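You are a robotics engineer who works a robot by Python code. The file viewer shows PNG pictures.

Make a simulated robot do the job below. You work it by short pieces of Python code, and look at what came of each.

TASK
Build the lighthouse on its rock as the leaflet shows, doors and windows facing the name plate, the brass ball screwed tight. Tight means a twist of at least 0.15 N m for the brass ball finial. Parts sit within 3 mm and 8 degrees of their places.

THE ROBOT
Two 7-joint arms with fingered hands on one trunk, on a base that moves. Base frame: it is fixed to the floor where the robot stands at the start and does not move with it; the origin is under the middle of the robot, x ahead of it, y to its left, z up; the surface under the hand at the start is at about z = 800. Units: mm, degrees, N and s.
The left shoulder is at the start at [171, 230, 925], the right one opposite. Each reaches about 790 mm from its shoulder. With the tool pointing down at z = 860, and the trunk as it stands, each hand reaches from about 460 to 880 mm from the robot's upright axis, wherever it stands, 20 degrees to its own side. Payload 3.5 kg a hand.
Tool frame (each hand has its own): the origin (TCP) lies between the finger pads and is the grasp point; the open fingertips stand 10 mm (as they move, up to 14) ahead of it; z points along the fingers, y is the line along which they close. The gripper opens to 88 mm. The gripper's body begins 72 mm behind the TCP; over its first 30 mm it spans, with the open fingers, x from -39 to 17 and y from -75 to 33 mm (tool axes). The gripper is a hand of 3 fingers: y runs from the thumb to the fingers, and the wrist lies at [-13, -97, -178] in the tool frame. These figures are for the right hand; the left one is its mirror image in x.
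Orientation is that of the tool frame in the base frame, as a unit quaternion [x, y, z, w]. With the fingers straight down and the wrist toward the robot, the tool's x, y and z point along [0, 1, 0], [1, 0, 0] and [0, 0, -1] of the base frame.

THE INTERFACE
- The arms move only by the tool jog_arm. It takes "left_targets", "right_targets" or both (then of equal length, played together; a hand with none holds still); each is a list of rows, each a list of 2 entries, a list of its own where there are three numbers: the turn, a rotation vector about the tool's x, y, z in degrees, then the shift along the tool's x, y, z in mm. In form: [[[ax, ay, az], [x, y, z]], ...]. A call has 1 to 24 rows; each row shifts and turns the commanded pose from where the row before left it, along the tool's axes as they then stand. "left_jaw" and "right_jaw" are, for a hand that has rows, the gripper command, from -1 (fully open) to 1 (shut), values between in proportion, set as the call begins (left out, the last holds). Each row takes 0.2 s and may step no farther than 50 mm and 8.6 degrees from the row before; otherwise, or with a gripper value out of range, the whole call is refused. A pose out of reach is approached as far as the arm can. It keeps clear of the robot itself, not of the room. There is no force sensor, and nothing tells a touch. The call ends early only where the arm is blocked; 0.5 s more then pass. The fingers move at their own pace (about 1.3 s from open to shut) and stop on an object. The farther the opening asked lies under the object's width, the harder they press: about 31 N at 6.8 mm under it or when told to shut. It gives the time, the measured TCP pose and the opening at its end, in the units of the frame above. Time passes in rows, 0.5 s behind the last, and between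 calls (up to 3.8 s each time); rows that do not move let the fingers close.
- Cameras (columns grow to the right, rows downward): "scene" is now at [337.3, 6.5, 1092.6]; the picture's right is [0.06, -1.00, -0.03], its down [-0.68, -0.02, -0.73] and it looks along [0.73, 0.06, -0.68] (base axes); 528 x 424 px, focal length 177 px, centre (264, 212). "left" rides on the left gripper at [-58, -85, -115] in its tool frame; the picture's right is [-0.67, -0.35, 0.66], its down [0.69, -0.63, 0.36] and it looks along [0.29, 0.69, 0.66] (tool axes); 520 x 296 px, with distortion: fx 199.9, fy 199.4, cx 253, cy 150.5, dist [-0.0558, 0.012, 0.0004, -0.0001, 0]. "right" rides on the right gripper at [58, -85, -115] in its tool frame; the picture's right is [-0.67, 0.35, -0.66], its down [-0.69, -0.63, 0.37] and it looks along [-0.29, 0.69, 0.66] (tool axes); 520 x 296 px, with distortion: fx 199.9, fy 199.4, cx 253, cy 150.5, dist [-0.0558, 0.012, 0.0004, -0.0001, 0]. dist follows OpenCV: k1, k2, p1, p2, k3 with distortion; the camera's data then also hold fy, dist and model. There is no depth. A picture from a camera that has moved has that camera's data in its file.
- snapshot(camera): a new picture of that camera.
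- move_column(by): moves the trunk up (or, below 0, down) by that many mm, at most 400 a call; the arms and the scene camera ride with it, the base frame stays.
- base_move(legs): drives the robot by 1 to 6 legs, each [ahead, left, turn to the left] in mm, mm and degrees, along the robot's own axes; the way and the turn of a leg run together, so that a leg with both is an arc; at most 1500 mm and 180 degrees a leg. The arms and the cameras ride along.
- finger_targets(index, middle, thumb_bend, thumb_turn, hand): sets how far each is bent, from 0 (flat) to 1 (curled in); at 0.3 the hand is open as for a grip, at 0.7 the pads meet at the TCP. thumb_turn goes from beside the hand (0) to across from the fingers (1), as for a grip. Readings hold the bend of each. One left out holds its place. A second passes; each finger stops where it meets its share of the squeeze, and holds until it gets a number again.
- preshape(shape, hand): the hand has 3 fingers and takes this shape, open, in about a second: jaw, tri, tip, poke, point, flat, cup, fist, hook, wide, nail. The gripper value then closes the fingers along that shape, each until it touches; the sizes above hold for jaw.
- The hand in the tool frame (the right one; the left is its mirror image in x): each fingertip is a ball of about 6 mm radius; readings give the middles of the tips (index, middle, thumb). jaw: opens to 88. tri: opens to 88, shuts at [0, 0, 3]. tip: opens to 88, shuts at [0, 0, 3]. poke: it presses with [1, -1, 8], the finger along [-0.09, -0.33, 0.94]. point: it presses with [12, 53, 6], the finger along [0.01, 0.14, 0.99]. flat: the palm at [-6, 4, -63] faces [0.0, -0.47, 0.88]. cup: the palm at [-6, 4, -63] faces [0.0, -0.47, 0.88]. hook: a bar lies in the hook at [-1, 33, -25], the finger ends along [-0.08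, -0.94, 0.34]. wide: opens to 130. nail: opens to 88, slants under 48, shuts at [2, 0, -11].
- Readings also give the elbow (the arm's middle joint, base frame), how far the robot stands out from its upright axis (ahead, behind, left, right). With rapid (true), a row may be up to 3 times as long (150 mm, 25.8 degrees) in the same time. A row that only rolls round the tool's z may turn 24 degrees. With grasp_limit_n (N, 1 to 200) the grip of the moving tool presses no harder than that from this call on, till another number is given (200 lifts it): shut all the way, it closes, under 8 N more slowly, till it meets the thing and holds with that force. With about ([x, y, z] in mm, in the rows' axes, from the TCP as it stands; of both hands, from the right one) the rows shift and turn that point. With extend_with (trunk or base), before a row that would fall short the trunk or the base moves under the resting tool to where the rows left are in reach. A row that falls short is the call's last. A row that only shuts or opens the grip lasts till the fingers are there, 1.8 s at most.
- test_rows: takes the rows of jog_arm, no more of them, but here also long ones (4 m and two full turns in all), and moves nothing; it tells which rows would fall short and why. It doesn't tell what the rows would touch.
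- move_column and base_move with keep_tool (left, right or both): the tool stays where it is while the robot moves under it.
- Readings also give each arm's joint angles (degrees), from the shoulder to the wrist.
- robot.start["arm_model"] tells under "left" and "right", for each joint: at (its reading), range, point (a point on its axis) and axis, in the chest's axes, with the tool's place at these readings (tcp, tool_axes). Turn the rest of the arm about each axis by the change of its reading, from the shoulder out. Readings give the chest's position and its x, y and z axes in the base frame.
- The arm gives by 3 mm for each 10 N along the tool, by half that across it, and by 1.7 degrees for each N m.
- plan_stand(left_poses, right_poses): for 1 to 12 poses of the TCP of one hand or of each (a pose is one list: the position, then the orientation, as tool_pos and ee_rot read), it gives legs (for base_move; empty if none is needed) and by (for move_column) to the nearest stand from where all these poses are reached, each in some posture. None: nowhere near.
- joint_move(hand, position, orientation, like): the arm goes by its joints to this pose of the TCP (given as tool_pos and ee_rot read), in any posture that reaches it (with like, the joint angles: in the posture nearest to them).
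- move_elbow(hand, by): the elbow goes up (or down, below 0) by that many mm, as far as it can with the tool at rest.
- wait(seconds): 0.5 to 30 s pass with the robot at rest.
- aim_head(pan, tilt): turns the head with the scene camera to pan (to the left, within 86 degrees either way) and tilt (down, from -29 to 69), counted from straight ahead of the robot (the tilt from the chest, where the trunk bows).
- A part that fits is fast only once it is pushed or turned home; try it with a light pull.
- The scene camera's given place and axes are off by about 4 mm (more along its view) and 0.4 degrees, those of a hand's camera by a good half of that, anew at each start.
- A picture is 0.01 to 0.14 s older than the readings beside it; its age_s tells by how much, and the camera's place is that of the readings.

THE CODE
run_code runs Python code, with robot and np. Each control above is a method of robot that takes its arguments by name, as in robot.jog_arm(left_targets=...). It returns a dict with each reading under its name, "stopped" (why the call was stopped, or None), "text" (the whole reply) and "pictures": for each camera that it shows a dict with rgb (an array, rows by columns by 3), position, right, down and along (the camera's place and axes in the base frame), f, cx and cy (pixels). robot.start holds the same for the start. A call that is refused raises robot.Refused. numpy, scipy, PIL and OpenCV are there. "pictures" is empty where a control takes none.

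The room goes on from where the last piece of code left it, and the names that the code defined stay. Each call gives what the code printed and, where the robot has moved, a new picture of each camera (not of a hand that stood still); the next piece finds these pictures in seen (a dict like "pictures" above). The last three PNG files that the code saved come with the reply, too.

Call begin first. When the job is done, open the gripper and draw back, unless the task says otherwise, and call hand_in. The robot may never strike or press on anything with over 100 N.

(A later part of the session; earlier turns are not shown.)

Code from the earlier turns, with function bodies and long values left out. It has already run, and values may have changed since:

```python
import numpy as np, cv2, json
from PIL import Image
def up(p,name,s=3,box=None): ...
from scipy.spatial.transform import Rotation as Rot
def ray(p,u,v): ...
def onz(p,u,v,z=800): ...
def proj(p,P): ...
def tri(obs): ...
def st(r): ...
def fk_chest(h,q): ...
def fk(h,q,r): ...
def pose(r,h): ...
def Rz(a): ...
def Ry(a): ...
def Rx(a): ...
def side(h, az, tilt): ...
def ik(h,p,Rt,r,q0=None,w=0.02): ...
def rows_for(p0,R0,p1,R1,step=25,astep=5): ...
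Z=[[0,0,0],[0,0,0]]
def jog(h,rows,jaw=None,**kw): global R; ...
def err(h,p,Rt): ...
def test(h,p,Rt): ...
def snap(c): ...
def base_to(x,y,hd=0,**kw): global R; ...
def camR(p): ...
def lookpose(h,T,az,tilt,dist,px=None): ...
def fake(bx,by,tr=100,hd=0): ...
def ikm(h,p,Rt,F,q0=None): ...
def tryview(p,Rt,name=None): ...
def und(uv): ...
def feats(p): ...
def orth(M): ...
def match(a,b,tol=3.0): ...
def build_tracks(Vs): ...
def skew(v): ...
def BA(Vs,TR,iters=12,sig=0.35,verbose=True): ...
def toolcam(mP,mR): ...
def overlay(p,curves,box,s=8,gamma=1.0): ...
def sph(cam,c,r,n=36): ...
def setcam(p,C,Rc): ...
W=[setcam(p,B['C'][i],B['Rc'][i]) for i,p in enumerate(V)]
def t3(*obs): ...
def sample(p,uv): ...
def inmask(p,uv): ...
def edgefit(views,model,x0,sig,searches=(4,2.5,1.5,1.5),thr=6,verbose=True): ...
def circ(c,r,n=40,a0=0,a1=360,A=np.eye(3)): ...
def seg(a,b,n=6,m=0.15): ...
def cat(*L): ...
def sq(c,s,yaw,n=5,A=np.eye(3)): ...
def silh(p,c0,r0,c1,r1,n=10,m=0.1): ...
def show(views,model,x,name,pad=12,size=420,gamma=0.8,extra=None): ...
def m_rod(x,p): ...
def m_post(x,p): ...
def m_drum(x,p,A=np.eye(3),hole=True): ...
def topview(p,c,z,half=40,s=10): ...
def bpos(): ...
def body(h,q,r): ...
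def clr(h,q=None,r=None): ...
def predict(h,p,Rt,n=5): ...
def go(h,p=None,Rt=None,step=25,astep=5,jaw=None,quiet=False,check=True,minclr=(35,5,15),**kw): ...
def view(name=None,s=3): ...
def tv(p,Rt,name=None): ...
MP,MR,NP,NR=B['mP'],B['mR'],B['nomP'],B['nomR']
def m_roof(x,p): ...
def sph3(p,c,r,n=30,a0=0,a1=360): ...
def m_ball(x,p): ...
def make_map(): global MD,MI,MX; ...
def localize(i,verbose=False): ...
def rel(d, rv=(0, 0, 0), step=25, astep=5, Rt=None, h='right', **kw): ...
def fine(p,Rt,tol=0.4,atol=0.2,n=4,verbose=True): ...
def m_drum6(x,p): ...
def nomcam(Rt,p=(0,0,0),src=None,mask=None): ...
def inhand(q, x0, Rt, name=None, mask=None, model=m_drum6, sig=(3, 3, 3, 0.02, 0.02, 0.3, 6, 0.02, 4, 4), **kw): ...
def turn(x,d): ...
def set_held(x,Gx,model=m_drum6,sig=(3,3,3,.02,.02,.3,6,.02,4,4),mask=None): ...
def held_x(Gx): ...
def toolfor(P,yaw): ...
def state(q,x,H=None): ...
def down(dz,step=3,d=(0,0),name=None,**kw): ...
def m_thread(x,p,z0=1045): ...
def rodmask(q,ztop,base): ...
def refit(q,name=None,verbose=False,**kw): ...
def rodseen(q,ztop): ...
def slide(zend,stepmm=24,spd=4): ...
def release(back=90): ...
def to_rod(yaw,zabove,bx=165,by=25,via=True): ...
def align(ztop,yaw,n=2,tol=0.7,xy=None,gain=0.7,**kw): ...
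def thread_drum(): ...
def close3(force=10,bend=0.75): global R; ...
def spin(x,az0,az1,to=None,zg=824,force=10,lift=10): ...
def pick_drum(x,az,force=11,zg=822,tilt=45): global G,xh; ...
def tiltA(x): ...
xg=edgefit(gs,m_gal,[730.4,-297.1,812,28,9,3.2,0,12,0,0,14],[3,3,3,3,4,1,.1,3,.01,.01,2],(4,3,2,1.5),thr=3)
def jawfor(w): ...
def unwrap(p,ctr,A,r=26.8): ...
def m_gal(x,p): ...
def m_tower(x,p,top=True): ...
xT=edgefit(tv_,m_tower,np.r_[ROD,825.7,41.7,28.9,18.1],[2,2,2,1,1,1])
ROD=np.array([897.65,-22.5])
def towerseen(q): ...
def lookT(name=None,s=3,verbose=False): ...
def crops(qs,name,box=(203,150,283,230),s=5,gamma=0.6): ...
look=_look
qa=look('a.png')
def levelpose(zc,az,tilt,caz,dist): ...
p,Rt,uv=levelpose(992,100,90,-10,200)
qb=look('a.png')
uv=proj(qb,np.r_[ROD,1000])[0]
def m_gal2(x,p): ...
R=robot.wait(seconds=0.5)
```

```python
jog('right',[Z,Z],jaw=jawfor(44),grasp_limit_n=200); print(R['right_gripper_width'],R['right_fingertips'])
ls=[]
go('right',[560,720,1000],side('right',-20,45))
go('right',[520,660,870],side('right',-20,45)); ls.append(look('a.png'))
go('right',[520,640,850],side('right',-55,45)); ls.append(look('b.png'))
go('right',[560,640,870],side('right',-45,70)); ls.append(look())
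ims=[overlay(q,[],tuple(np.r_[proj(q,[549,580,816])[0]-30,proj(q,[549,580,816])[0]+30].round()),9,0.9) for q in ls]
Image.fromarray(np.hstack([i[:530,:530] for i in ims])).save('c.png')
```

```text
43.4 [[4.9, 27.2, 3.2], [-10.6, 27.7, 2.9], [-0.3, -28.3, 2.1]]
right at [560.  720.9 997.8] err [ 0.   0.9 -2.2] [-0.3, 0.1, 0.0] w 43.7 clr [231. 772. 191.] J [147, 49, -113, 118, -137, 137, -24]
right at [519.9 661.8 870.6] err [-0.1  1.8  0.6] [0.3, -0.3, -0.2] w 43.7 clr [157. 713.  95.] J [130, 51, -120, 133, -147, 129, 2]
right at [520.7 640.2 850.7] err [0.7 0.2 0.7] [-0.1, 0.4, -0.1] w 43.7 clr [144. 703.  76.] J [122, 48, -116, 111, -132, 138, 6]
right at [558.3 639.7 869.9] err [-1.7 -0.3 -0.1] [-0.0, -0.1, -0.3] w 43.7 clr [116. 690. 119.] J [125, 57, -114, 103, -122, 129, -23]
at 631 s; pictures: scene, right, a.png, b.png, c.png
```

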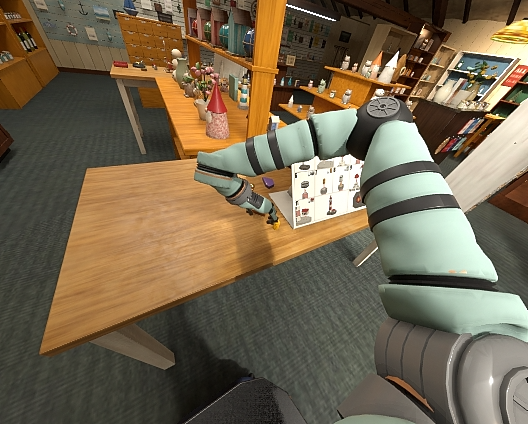

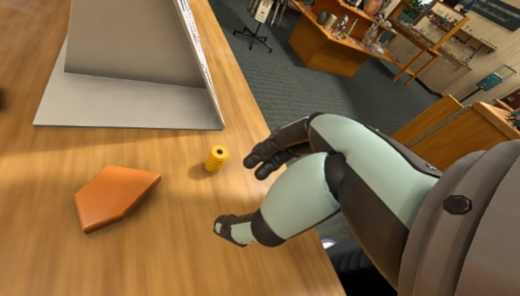

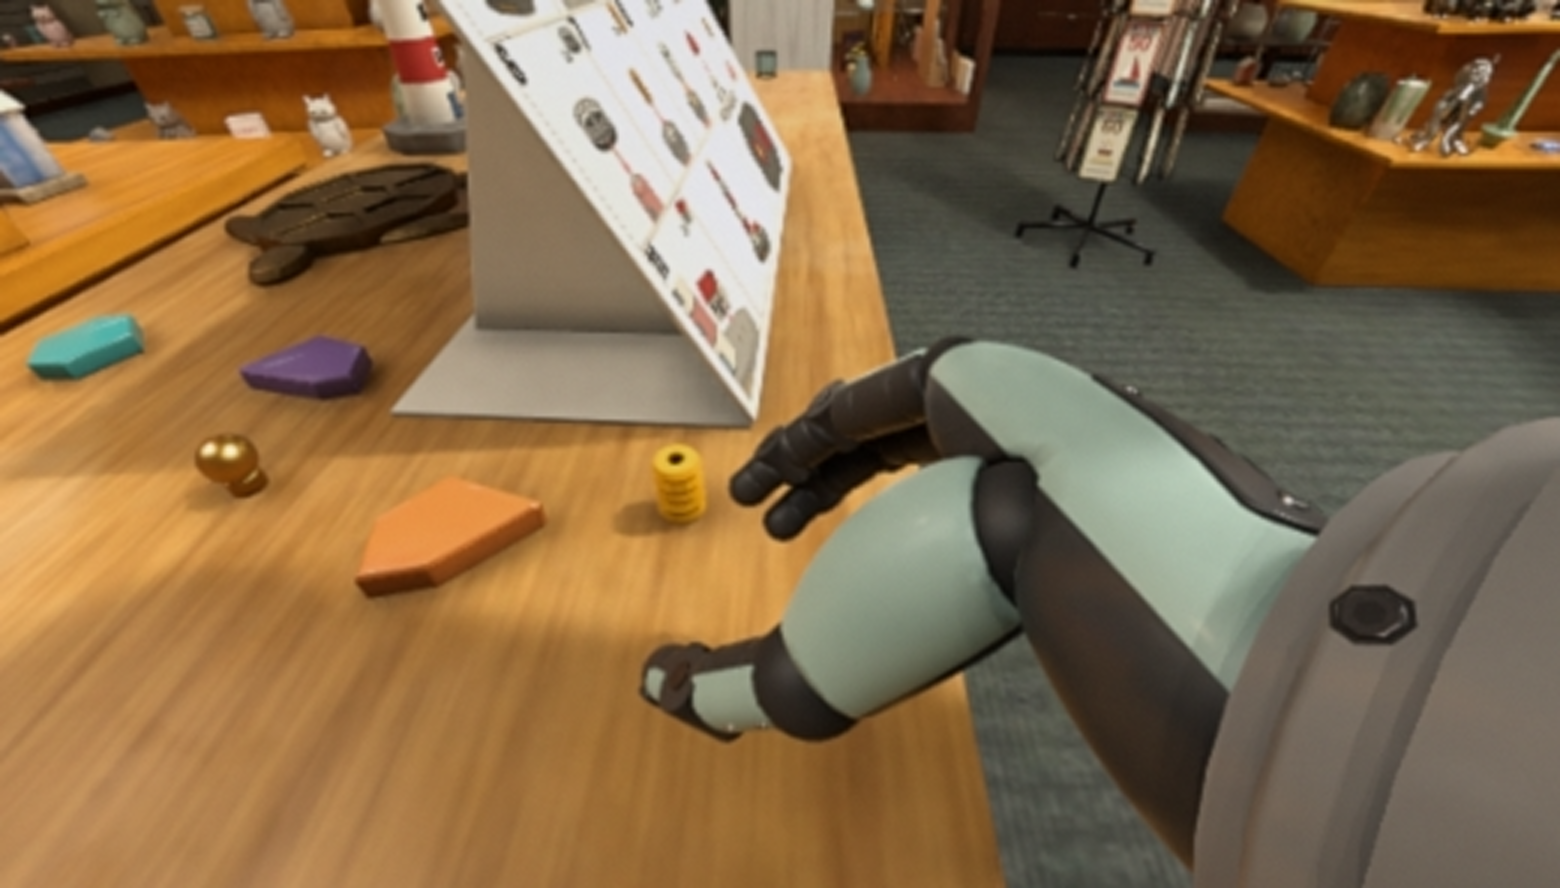

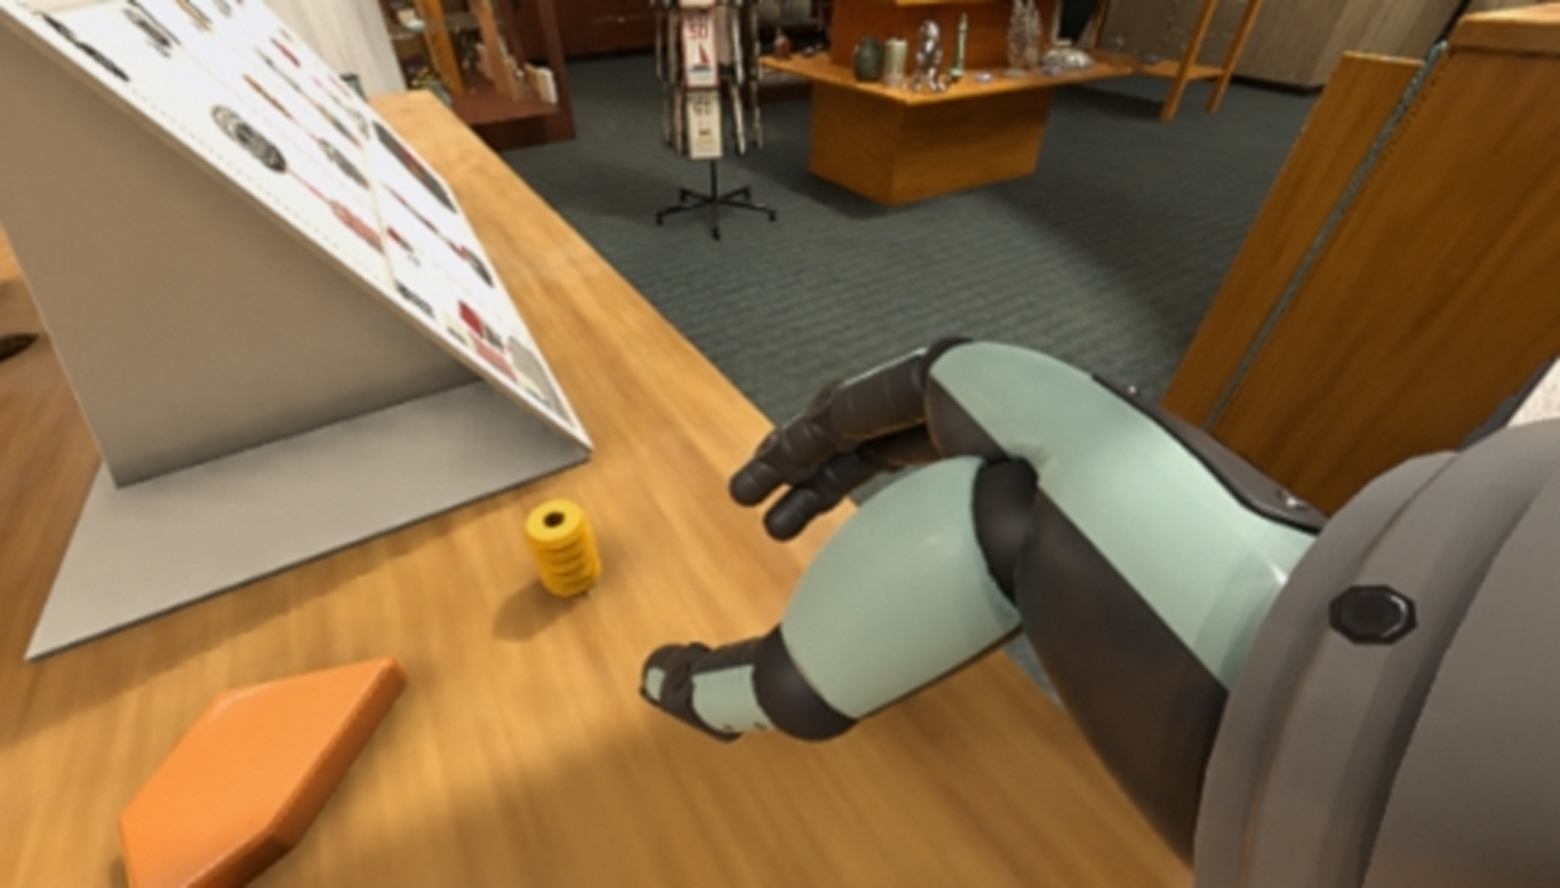

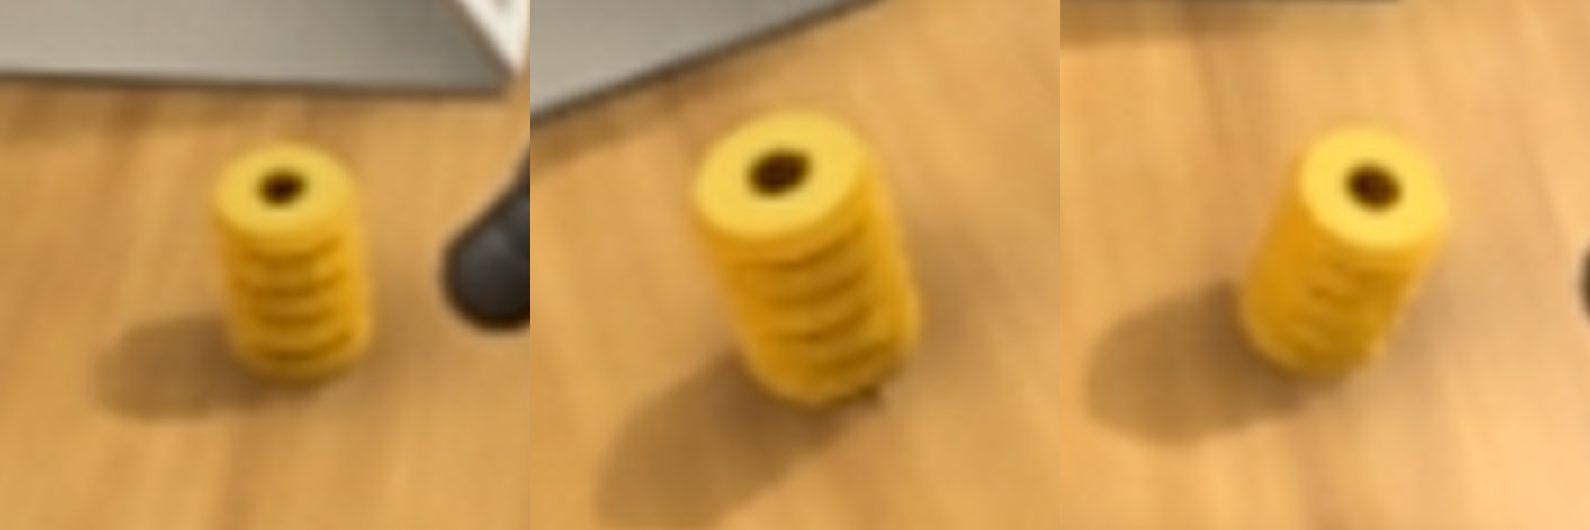

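```python
def m_lamp(x,p):
    A=tiltA(x); top=np.array(x[:3]); bot=top-A[:,2]*x[7]; v=A.T@(p['position']-top); a=np.degrees(np.arctan2(v[1],v[0]))
    return cat(circ(top,x[5],16,A=A),circ(top,x[3],20,a+80,a+280,A=A),silh(p,bot,x[4],top,x[4],10,0.12),circ(bot,x[3],8,a-60,a+60,A=A))
X0,res=tri([(ls[0],676.5/3-.33,458/3-.33),(ls[1],554/3-.33,519/3-.33),(ls[2],220,152)]); print(X0,res)
xl=edgefit(ls,m_lamp,np.r_[X0,9,10,3.3,0,X0[2]-800,0,0],[3,3,3,2,2,1,.01,3,.01,.01],(3,2,1.5)); show(ls,m_lamp,xl,'a.png',size=550,pad=5)
print('leaflet corner',tri([(ls[0],752/3,424/3),(ls[1],591/3,455/3),(ls[2],224,129)]))
```

```text
[546.7  577.9  829.81] [0.57 0.81 0.42]
fit [546.91 576.88 828.99   8.61   9.56   3.1    0.    30.59  -0.    -0.  ] n [64, 63, 64] medabs [0.25, 0.37, 0.22]
leaflet corner (array([517.31, 525.1 , 802.88]), array([0.33, 0.72, 0.68]))
at 631 s; pictures: a.png
```

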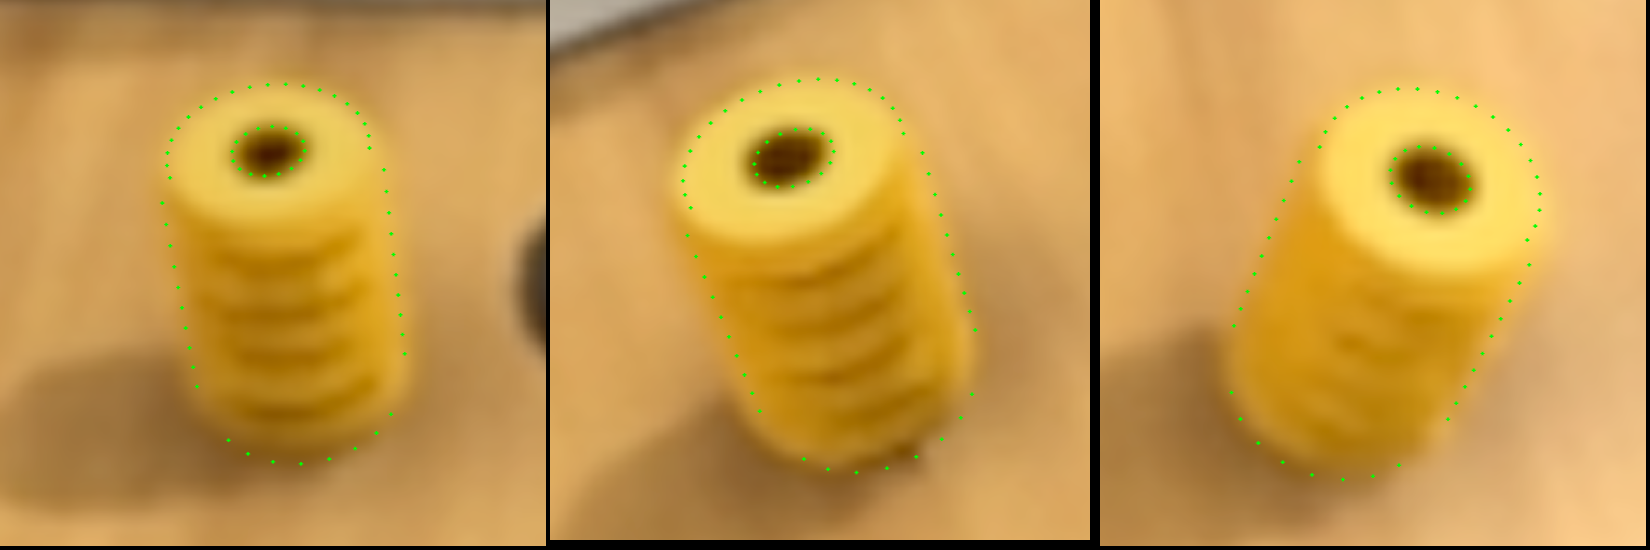

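```python
az=-45; G=side('right',az,45); xl[2]=829.5; xl[7]=29.8; P=np.r_[xl[:2],822]-Rz(az)@[0.7,0,0]
go('right',P+[-10,10,45],G)
jog('right',[Z,Z],jaw=jawfor(36)); print(R['right_gripper_width'],R['right_fingertips'])
q=look(); rel(P+[0,0,30]-q['tp'],Rot.from_matrix(G@q['tR'].T).as_rotvec(degrees=True),Rt=q['tR'],step=8); q=look()
LS=(3,3,.5,.02,.02,.05,.01,.02,.1,.1)
HM4=np.ones((296,520),np.uint8)*255
cv2.fillPoly(HM4,[np.array([[212,232],[214,205],[250,200],[258,185],[262,172],[252,168],[240,170],[240,150],[305,108],[350,108],[435,160],[520,130],[520,296],[375,296],[340,220],[280,252],[235,252]])],0)
rel(P+[0,0,3]-q['tp'],Rt=G,step=6)
q=look('b.png'); x0=xl.copy(); x0[:3]-=q['tp']
xa=inhand(q,x0,q['tR'],'a.png',mask=HM4,model=m_lamp,sig=LS); print(q['tp'])
```

```text
right at [539.  588.1 865.1] err [ 2.59  0.73 -1.9 ] [0.3, 0.2, 0.5] w 43.7 clr [ 93. 687.  91.] J [126, 58, -122, 118, -142, 133, -2]
34.2 [[5.1, 24.0, 3.0], [-9.6, 23.7, 3.8], [0.0, -23.9, 2.0]]
fit [ 0.79  0.33  4.46  8.6   9.56  3.25  0.   29.8   0.   -0.03] n [40] medabs [0.23]
[546.48 577.22 825.11]
at 636 s; pictures: scene, right, b.png, a.png
```

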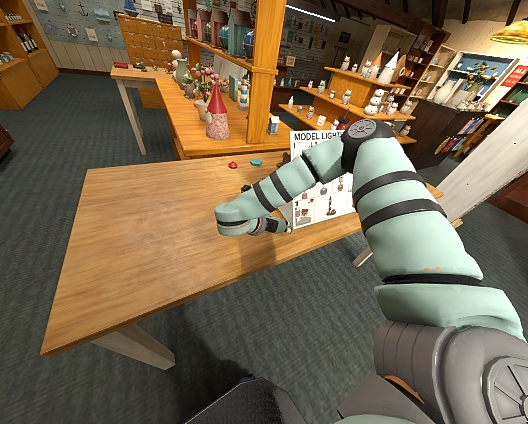

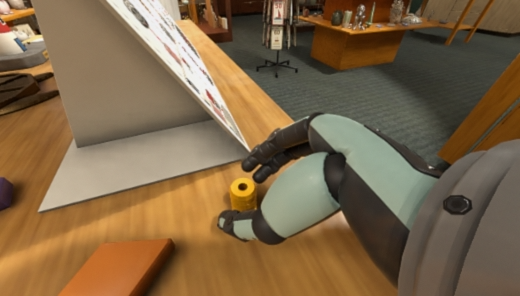

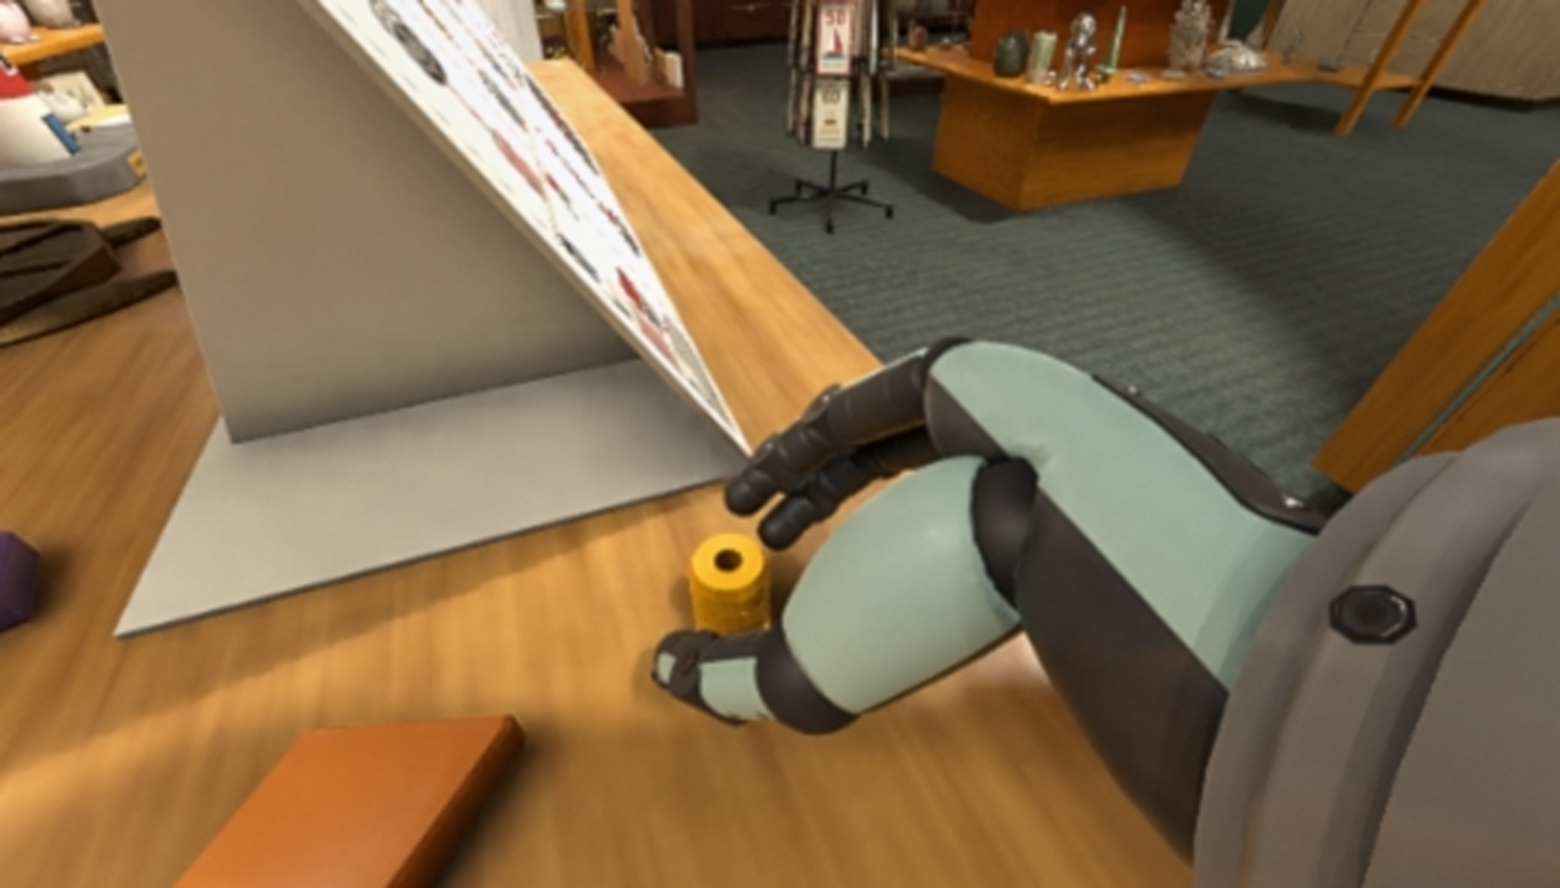

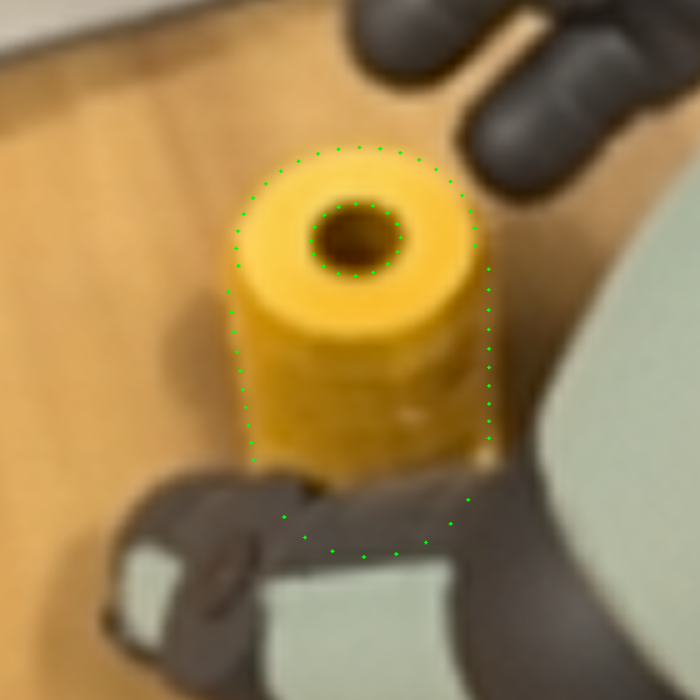

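```python
want=np.r_[(Rz(az)@[0.8,0,0])[:2],7.5]; rel(xa[:3]-want,Rt=G,step=2); xa[:3]=want
jog('right',[Z,Z],jaw=jawfor(24)); print(R['right_gripper_width'],R['right_fingertips'])
HM5=np.ones((296,520),np.uint8)*255
cv2.fillPoly(HM5,[np.array([[215,232],[217,198],[250,195],[259,185],[262,172],[305,108],[350,108],[435,160],[520,130],[520,296],[375,296],[340,220],[280,252],[235,252]])],0)
q0=look(); xa=inhand(q0,xa,G,mask=HM5,model=m_lamp,sig=LS)
close3(9)
LS2=(3,3,1.5,.02,.02,.05,.01,.02,4,4)
q1=look(); xa=inhand(q1,xa,G,mask=HM5,model=m_lamp,sig=LS2)
rel([0,0,25],Rt=G,step=6)
q=look(); xh=inhand(q,xa,G,'a.png',mask=HM5,model=m_lamp,sig=LS2); print(R['right_fingertips'])
crops([q0,q1,q],'b.png',box=(208,155,278,225),s=7,gamma=0.9)
```

```text
23.0 [[5.2, 18.7, 4.1], [-9.9, 18.1, 2.9], [0.7, -18.7, 3.1]]
fit [ 0.54 -0.49  8.    8.59  9.57  3.28  0.   29.8  -0.01 -0.04] n [43] medabs [0.13]
w 12.9 [[5.3, 11.2, 3.8], [-8.9, 10.9, 2.8], [0.5, -14.2, 1.6]]
fit [-0.15  1.66  8.36  8.59  9.57  3.29  0.   29.8  -3.59 -2.86] n [41] medabs [0.08]
fit [-0.83  2.9   8.67  8.6   9.57  3.3   0.   29.8  -4.92 -5.28] n [40] medabs [0.09]
[[5.3, 11.2, 3.8], [-8.9, 10.9, 2.8], [0.5, -14.2, 1.6]]
at 641 s; pictures: scene, right, a.png, b.png
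```

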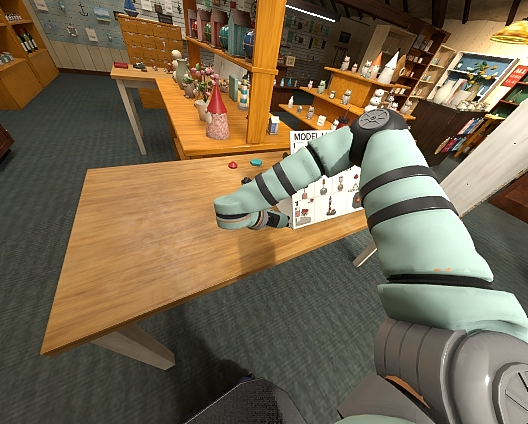

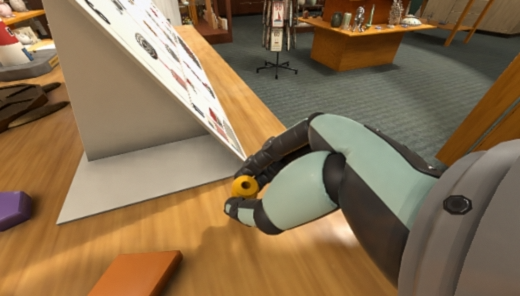

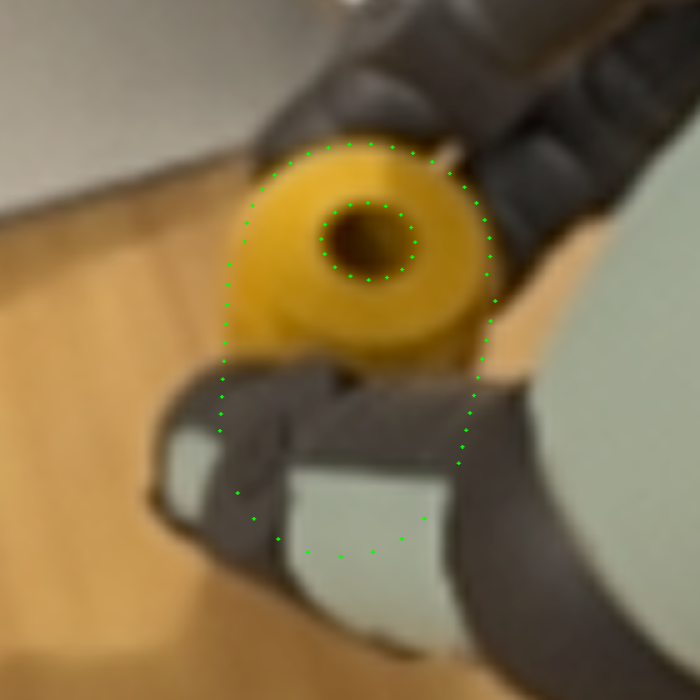

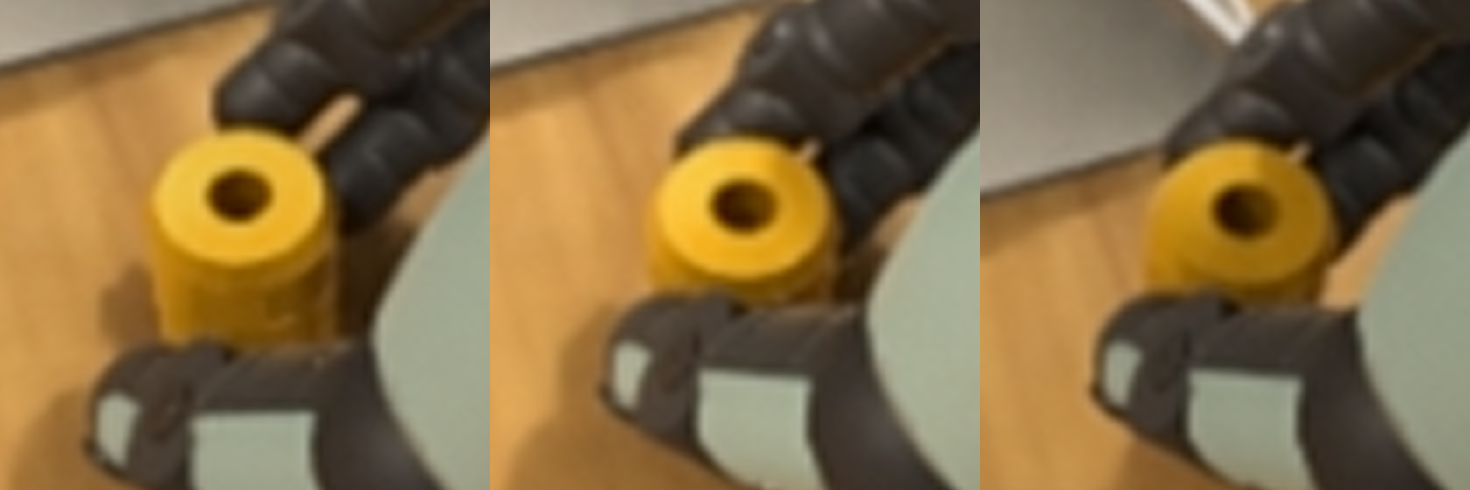

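```python
rel([0,0,-21],Rt=G,step=5); rel([0,0,-4],Rt=G,step=1.3)
jog('right',[Z,Z],jaw=jawfor(36),grasp_limit_n=200); print(R['right_gripper_width'],R['right_fingertips'])
q0=look()
rel([0,0,40],Rt=G,step=6); rel([-10,25,15],Rt=G)
R=robot.preshape(shape='tip',hand='right'); print(R['right_gripper_width'],R['right_fingertips'],R['right_bend'])
q1=look('a.png')
for w in (50,30,18):
    jog('right',[Z,Z],jaw=jawfor(w)); print(w,R['right_gripper_width'],R['right_fingertips'],R['right_bend'])
q2=look('b.png'); crops([q0],'c.png',box=(208,155,278,225),s=7,gamma=0.9)
```

```text
33.6 [[5.1, 23.7, 3.9], [-8.9, 24.0, 2.6], [-0.1, -23.7, 2.0]]
87.5 [[1.3, 49.2, 1.9], [-8.2, -3.8, -36.2], [0.1, -49.6, 1.2]] [0.3, 0.9, 0.33, 0.98]
50 48.8 [[-0.7, 31.4, 2.9], [-8.5, -3.3, -40.2], [0.4, -31.3, 1.6]] [0.47, 0.93, 0.5, 1.0]
30 26.8 [[0.4, 20.2, 3.5], [-6.9, -3.1, -39.1], [0.7, -20.6, 2.4]] [0.57, 0.93, 0.57, 1.0]
18 16.6 [[0.0, 15.4, 3.7], [-6.9, -3.1, -39.1], [-0.4, -14.9, 3.1]] [0.62, 0.93, 0.63, 1.0]
at 652 s; pictures: scene, right, a.png, b.png, c.png
```

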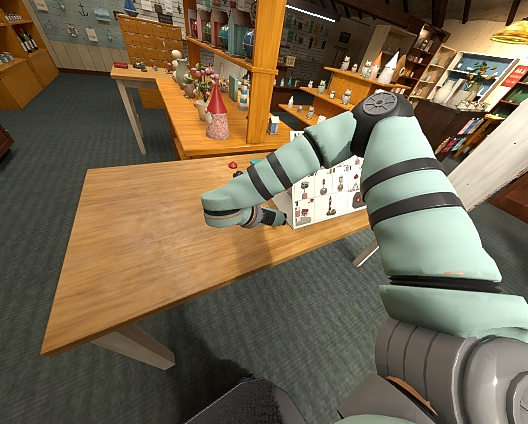

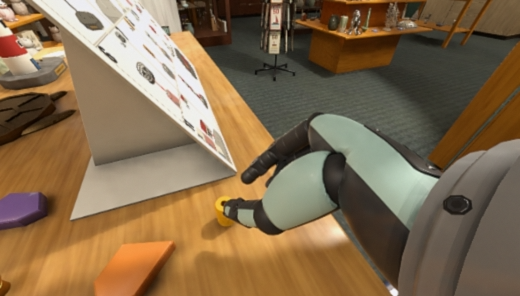

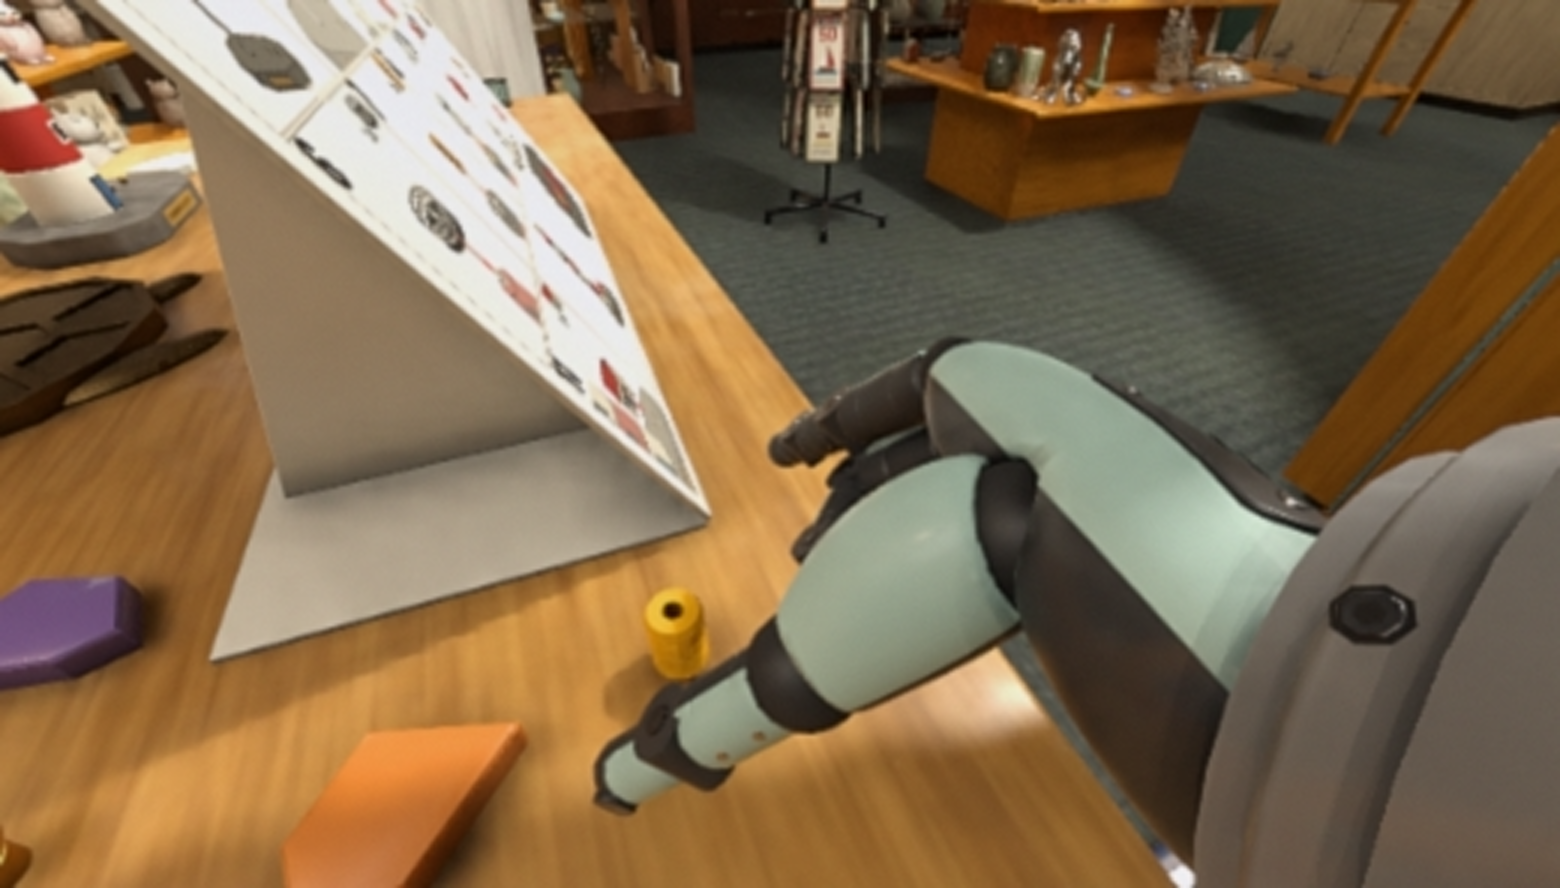

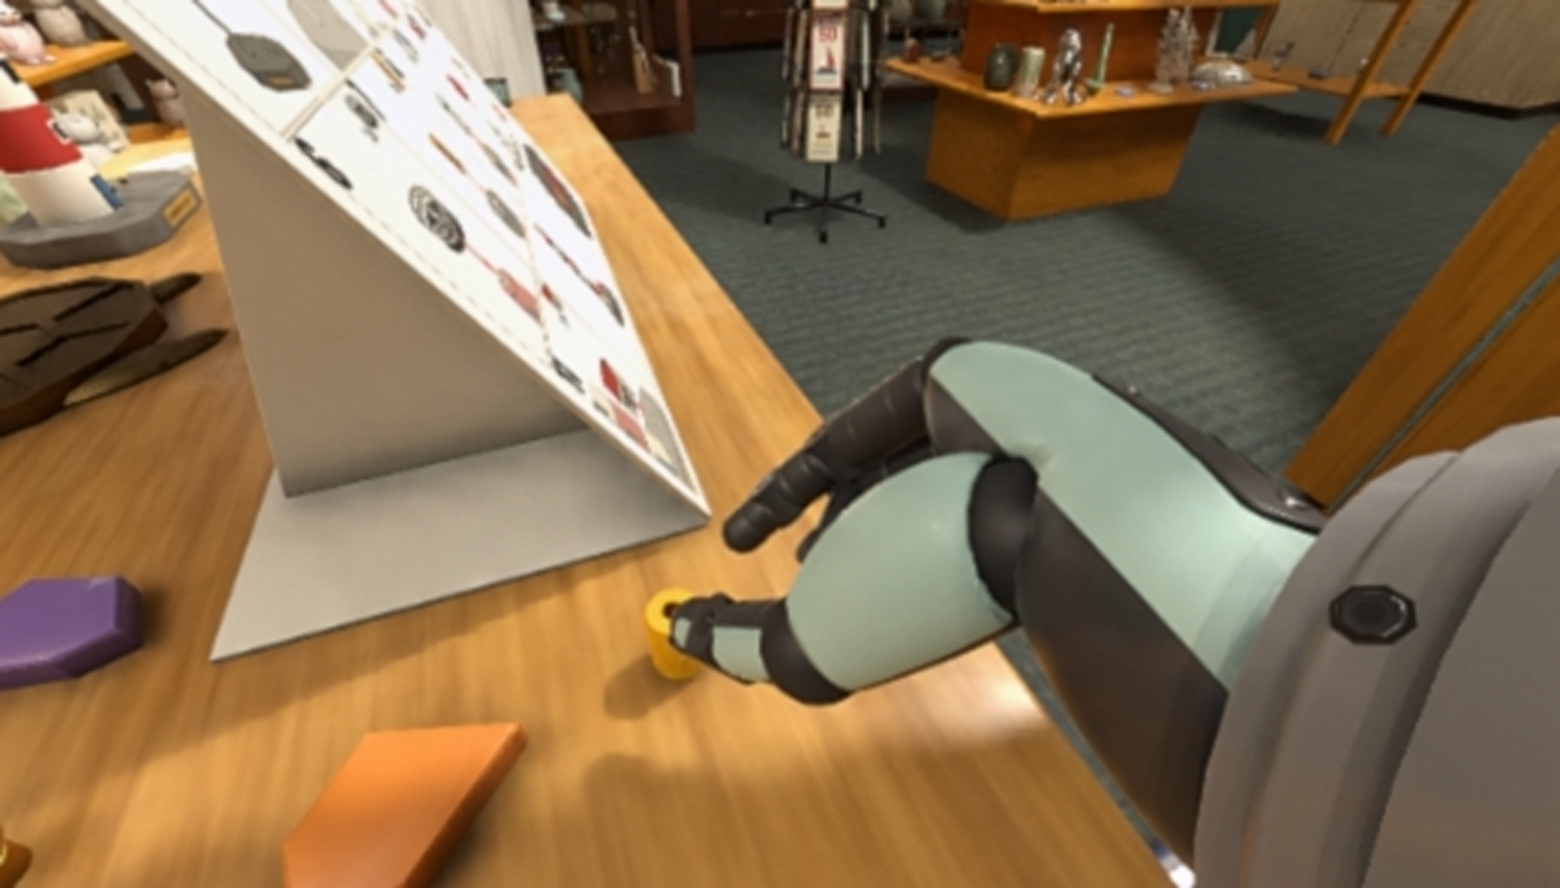

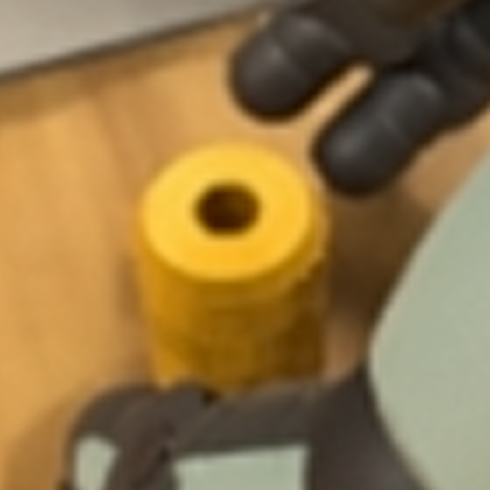

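```python
jog('right',[Z,Z],jaw=jawfor(36)); print(R['right_gripper_width'],R['right_fingertips'])
q=look(); q['mask']=HM4
xl2=edgefit([q],m_lamp,np.r_[onz(q1,672/3-.33,610/3-.33,829.5),xl[3:]],[3,3,.3,.02,.02,.05,.01,.02,.1,.1]); 
xl2=edgefit([q1],m_lamp,xl2,[3,3,.3,.02,.02,.05,.01,.02,.1,.1])
P=np.r_[xl2[:2],819.3]-Rz(az)@[2.2,0,0]
rel(P+[0,0,30]-q['tp'],Rot.from_matrix(G@q['tR'].T).as_rotvec(degrees=True),Rt=q['tR'],step=8); q=look()
rel(P+[0,0,2]-q['tp'],Rt=G,step=6)
q=look(); x0=xl2.copy(); x0[:3]-=q['tp']
xa=inhand(q,x0,q['tR'],mask=HM5,model=m_lamp,sig=LS)
want=np.r_[(Rz(az)@[2.2,0,0])[:2],10.2]; rel(xa[:3]-want,Rt=G,step=2); xa[:3]=want
jog('right',[Z,Z],jaw=jawfor(25)); print(R['right_gripper_width'],R['right_fingertips'])
q0=look(); xa=inhand(q0,xa,G,mask=HM5,model=m_lamp,sig=LS); print('tool frame',G.T@(xa[:3]-[0,0,12.4]))
crops([q,q0],'b.png',box=(208,155,278,225),s=7,gamma=0.9)
```

```text
34.9 [[0.1, 23.8, 3.2], [-6.9, -3.1, -39.1], [-0.5, -24.2, 3.0]]
fit [549.49 577.92 829.52   8.61   9.56   3.11   0.    29.8    0.    -0.  ] n [25] medabs [0.12]
fit [549.47 577.94 829.53   8.61   9.55   3.12  -0.    29.8   -0.    -0.03] n [53] medabs [0.13]
fit [ 0.48 -2.59  9.57  8.61  9.55  3.24 -0.   29.8   0.   -0.04] n [46] medabs [0.12]
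25.2 [[-0.4, 17.5, 3.5], [-6.9, -3.1, -39.1], [-0.2, -18.9, 3.3]]
fit [ 1.57 -1.41 10.09  8.61  9.55  3.26 -0.   29.8   0.02 -0.04] n [47] medabs [0.12]
tool frame [-0.15 -0.12  3.12]
at 658 s; pictures: scene, right, b.png
```

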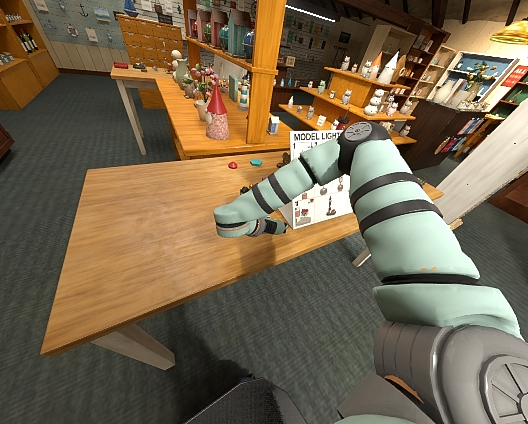

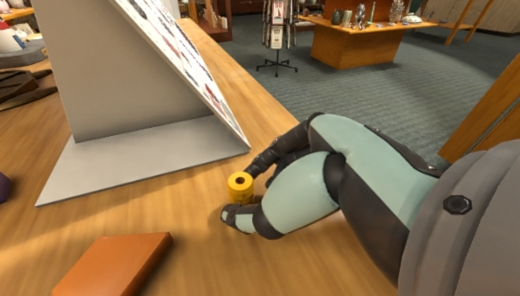

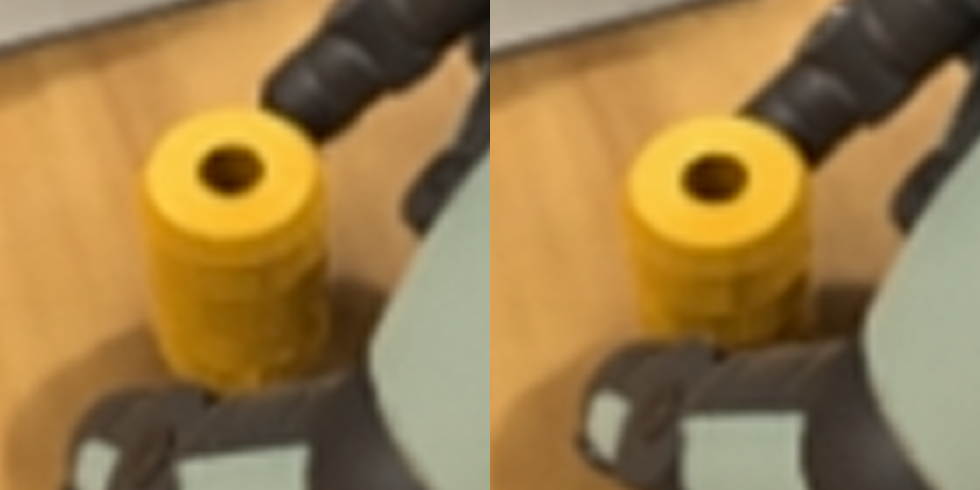

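```python
def m_lamp(x,p):
    A=tiltA(x); top=np.array(x[:3]); bot=top-A[:,2]*x[7]; v=A.T@(p['position']-top); a=np.degrees(np.arctan2(v[1],v[0]))
    return cat(circ(top,x[5],16,A=A),circ(top,x[3],28,A=A),silh(p,bot,x[4],top,x[4],16,0.08))
xa=inhand(q0,xa,G,mask=HM5,model=m_lamp,sig=(3,3,.3,1,.3,.3,.01,.02,.1,.1))
jog('right',[Z],jaw=1,grasp_limit_n=6); jog('right',[Z,Z]); print(R['right_gripper_width'],R['right_fingertips'])
HM6=np.ones((296,520),np.uint8)*255
cv2.fillPoly(HM6,[np.array([[219,230],[219,196],[250,195],[259,185],[262,172],[305,108],[350,108],[435,160],[520,130],[520,296],[375,296],[340,220],[280,252],[235,252]])],0)
LS2=(3,3,0.7,.02,.02,.05,.01,.02,4,4)
q1=look(); xa=inhand(q1,xa,G,mask=HM6,model=m_lamp,sig=LS2)
rel([0,0,25],Rt=G,step=6)
q=look(); xh=inhand(q,xa,G,'a.png',mask=HM6,model=m_lamp,sig=LS2); print(R['right_fingertips'])
crops([q0,q1,q],'b.png',box=(208,155,278,225),s=7,gamma=0.9)
```

```text
fit [ 1.56 -1.5  10.09  8.49  9.55  3.31 -0.   29.8   0.04 -0.02] n [60] medabs [0.12]
16.6 [[-0.3, 13.7, 2.9], [-7.2, -3.0, -47.7], [-0.4, -13.2, 1.9]]
fit [ 0.97 -2.05 10.09  8.5   9.54  3.31 -0.   29.8   1.23  0.02] n [57] medabs [0.11]
fit [ 0.97 -1.87 10.3   8.5   9.54  3.32 -0.   29.8   1.77 -0.06] n [58] medabs [0.13]
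[[-0.3, 13.7, 2.9], [-6.9, -3.3, -49.5], [-0.4, -13.2, 1.9]]
at 661 s; pictures: scene, right, a.png, b.png
```

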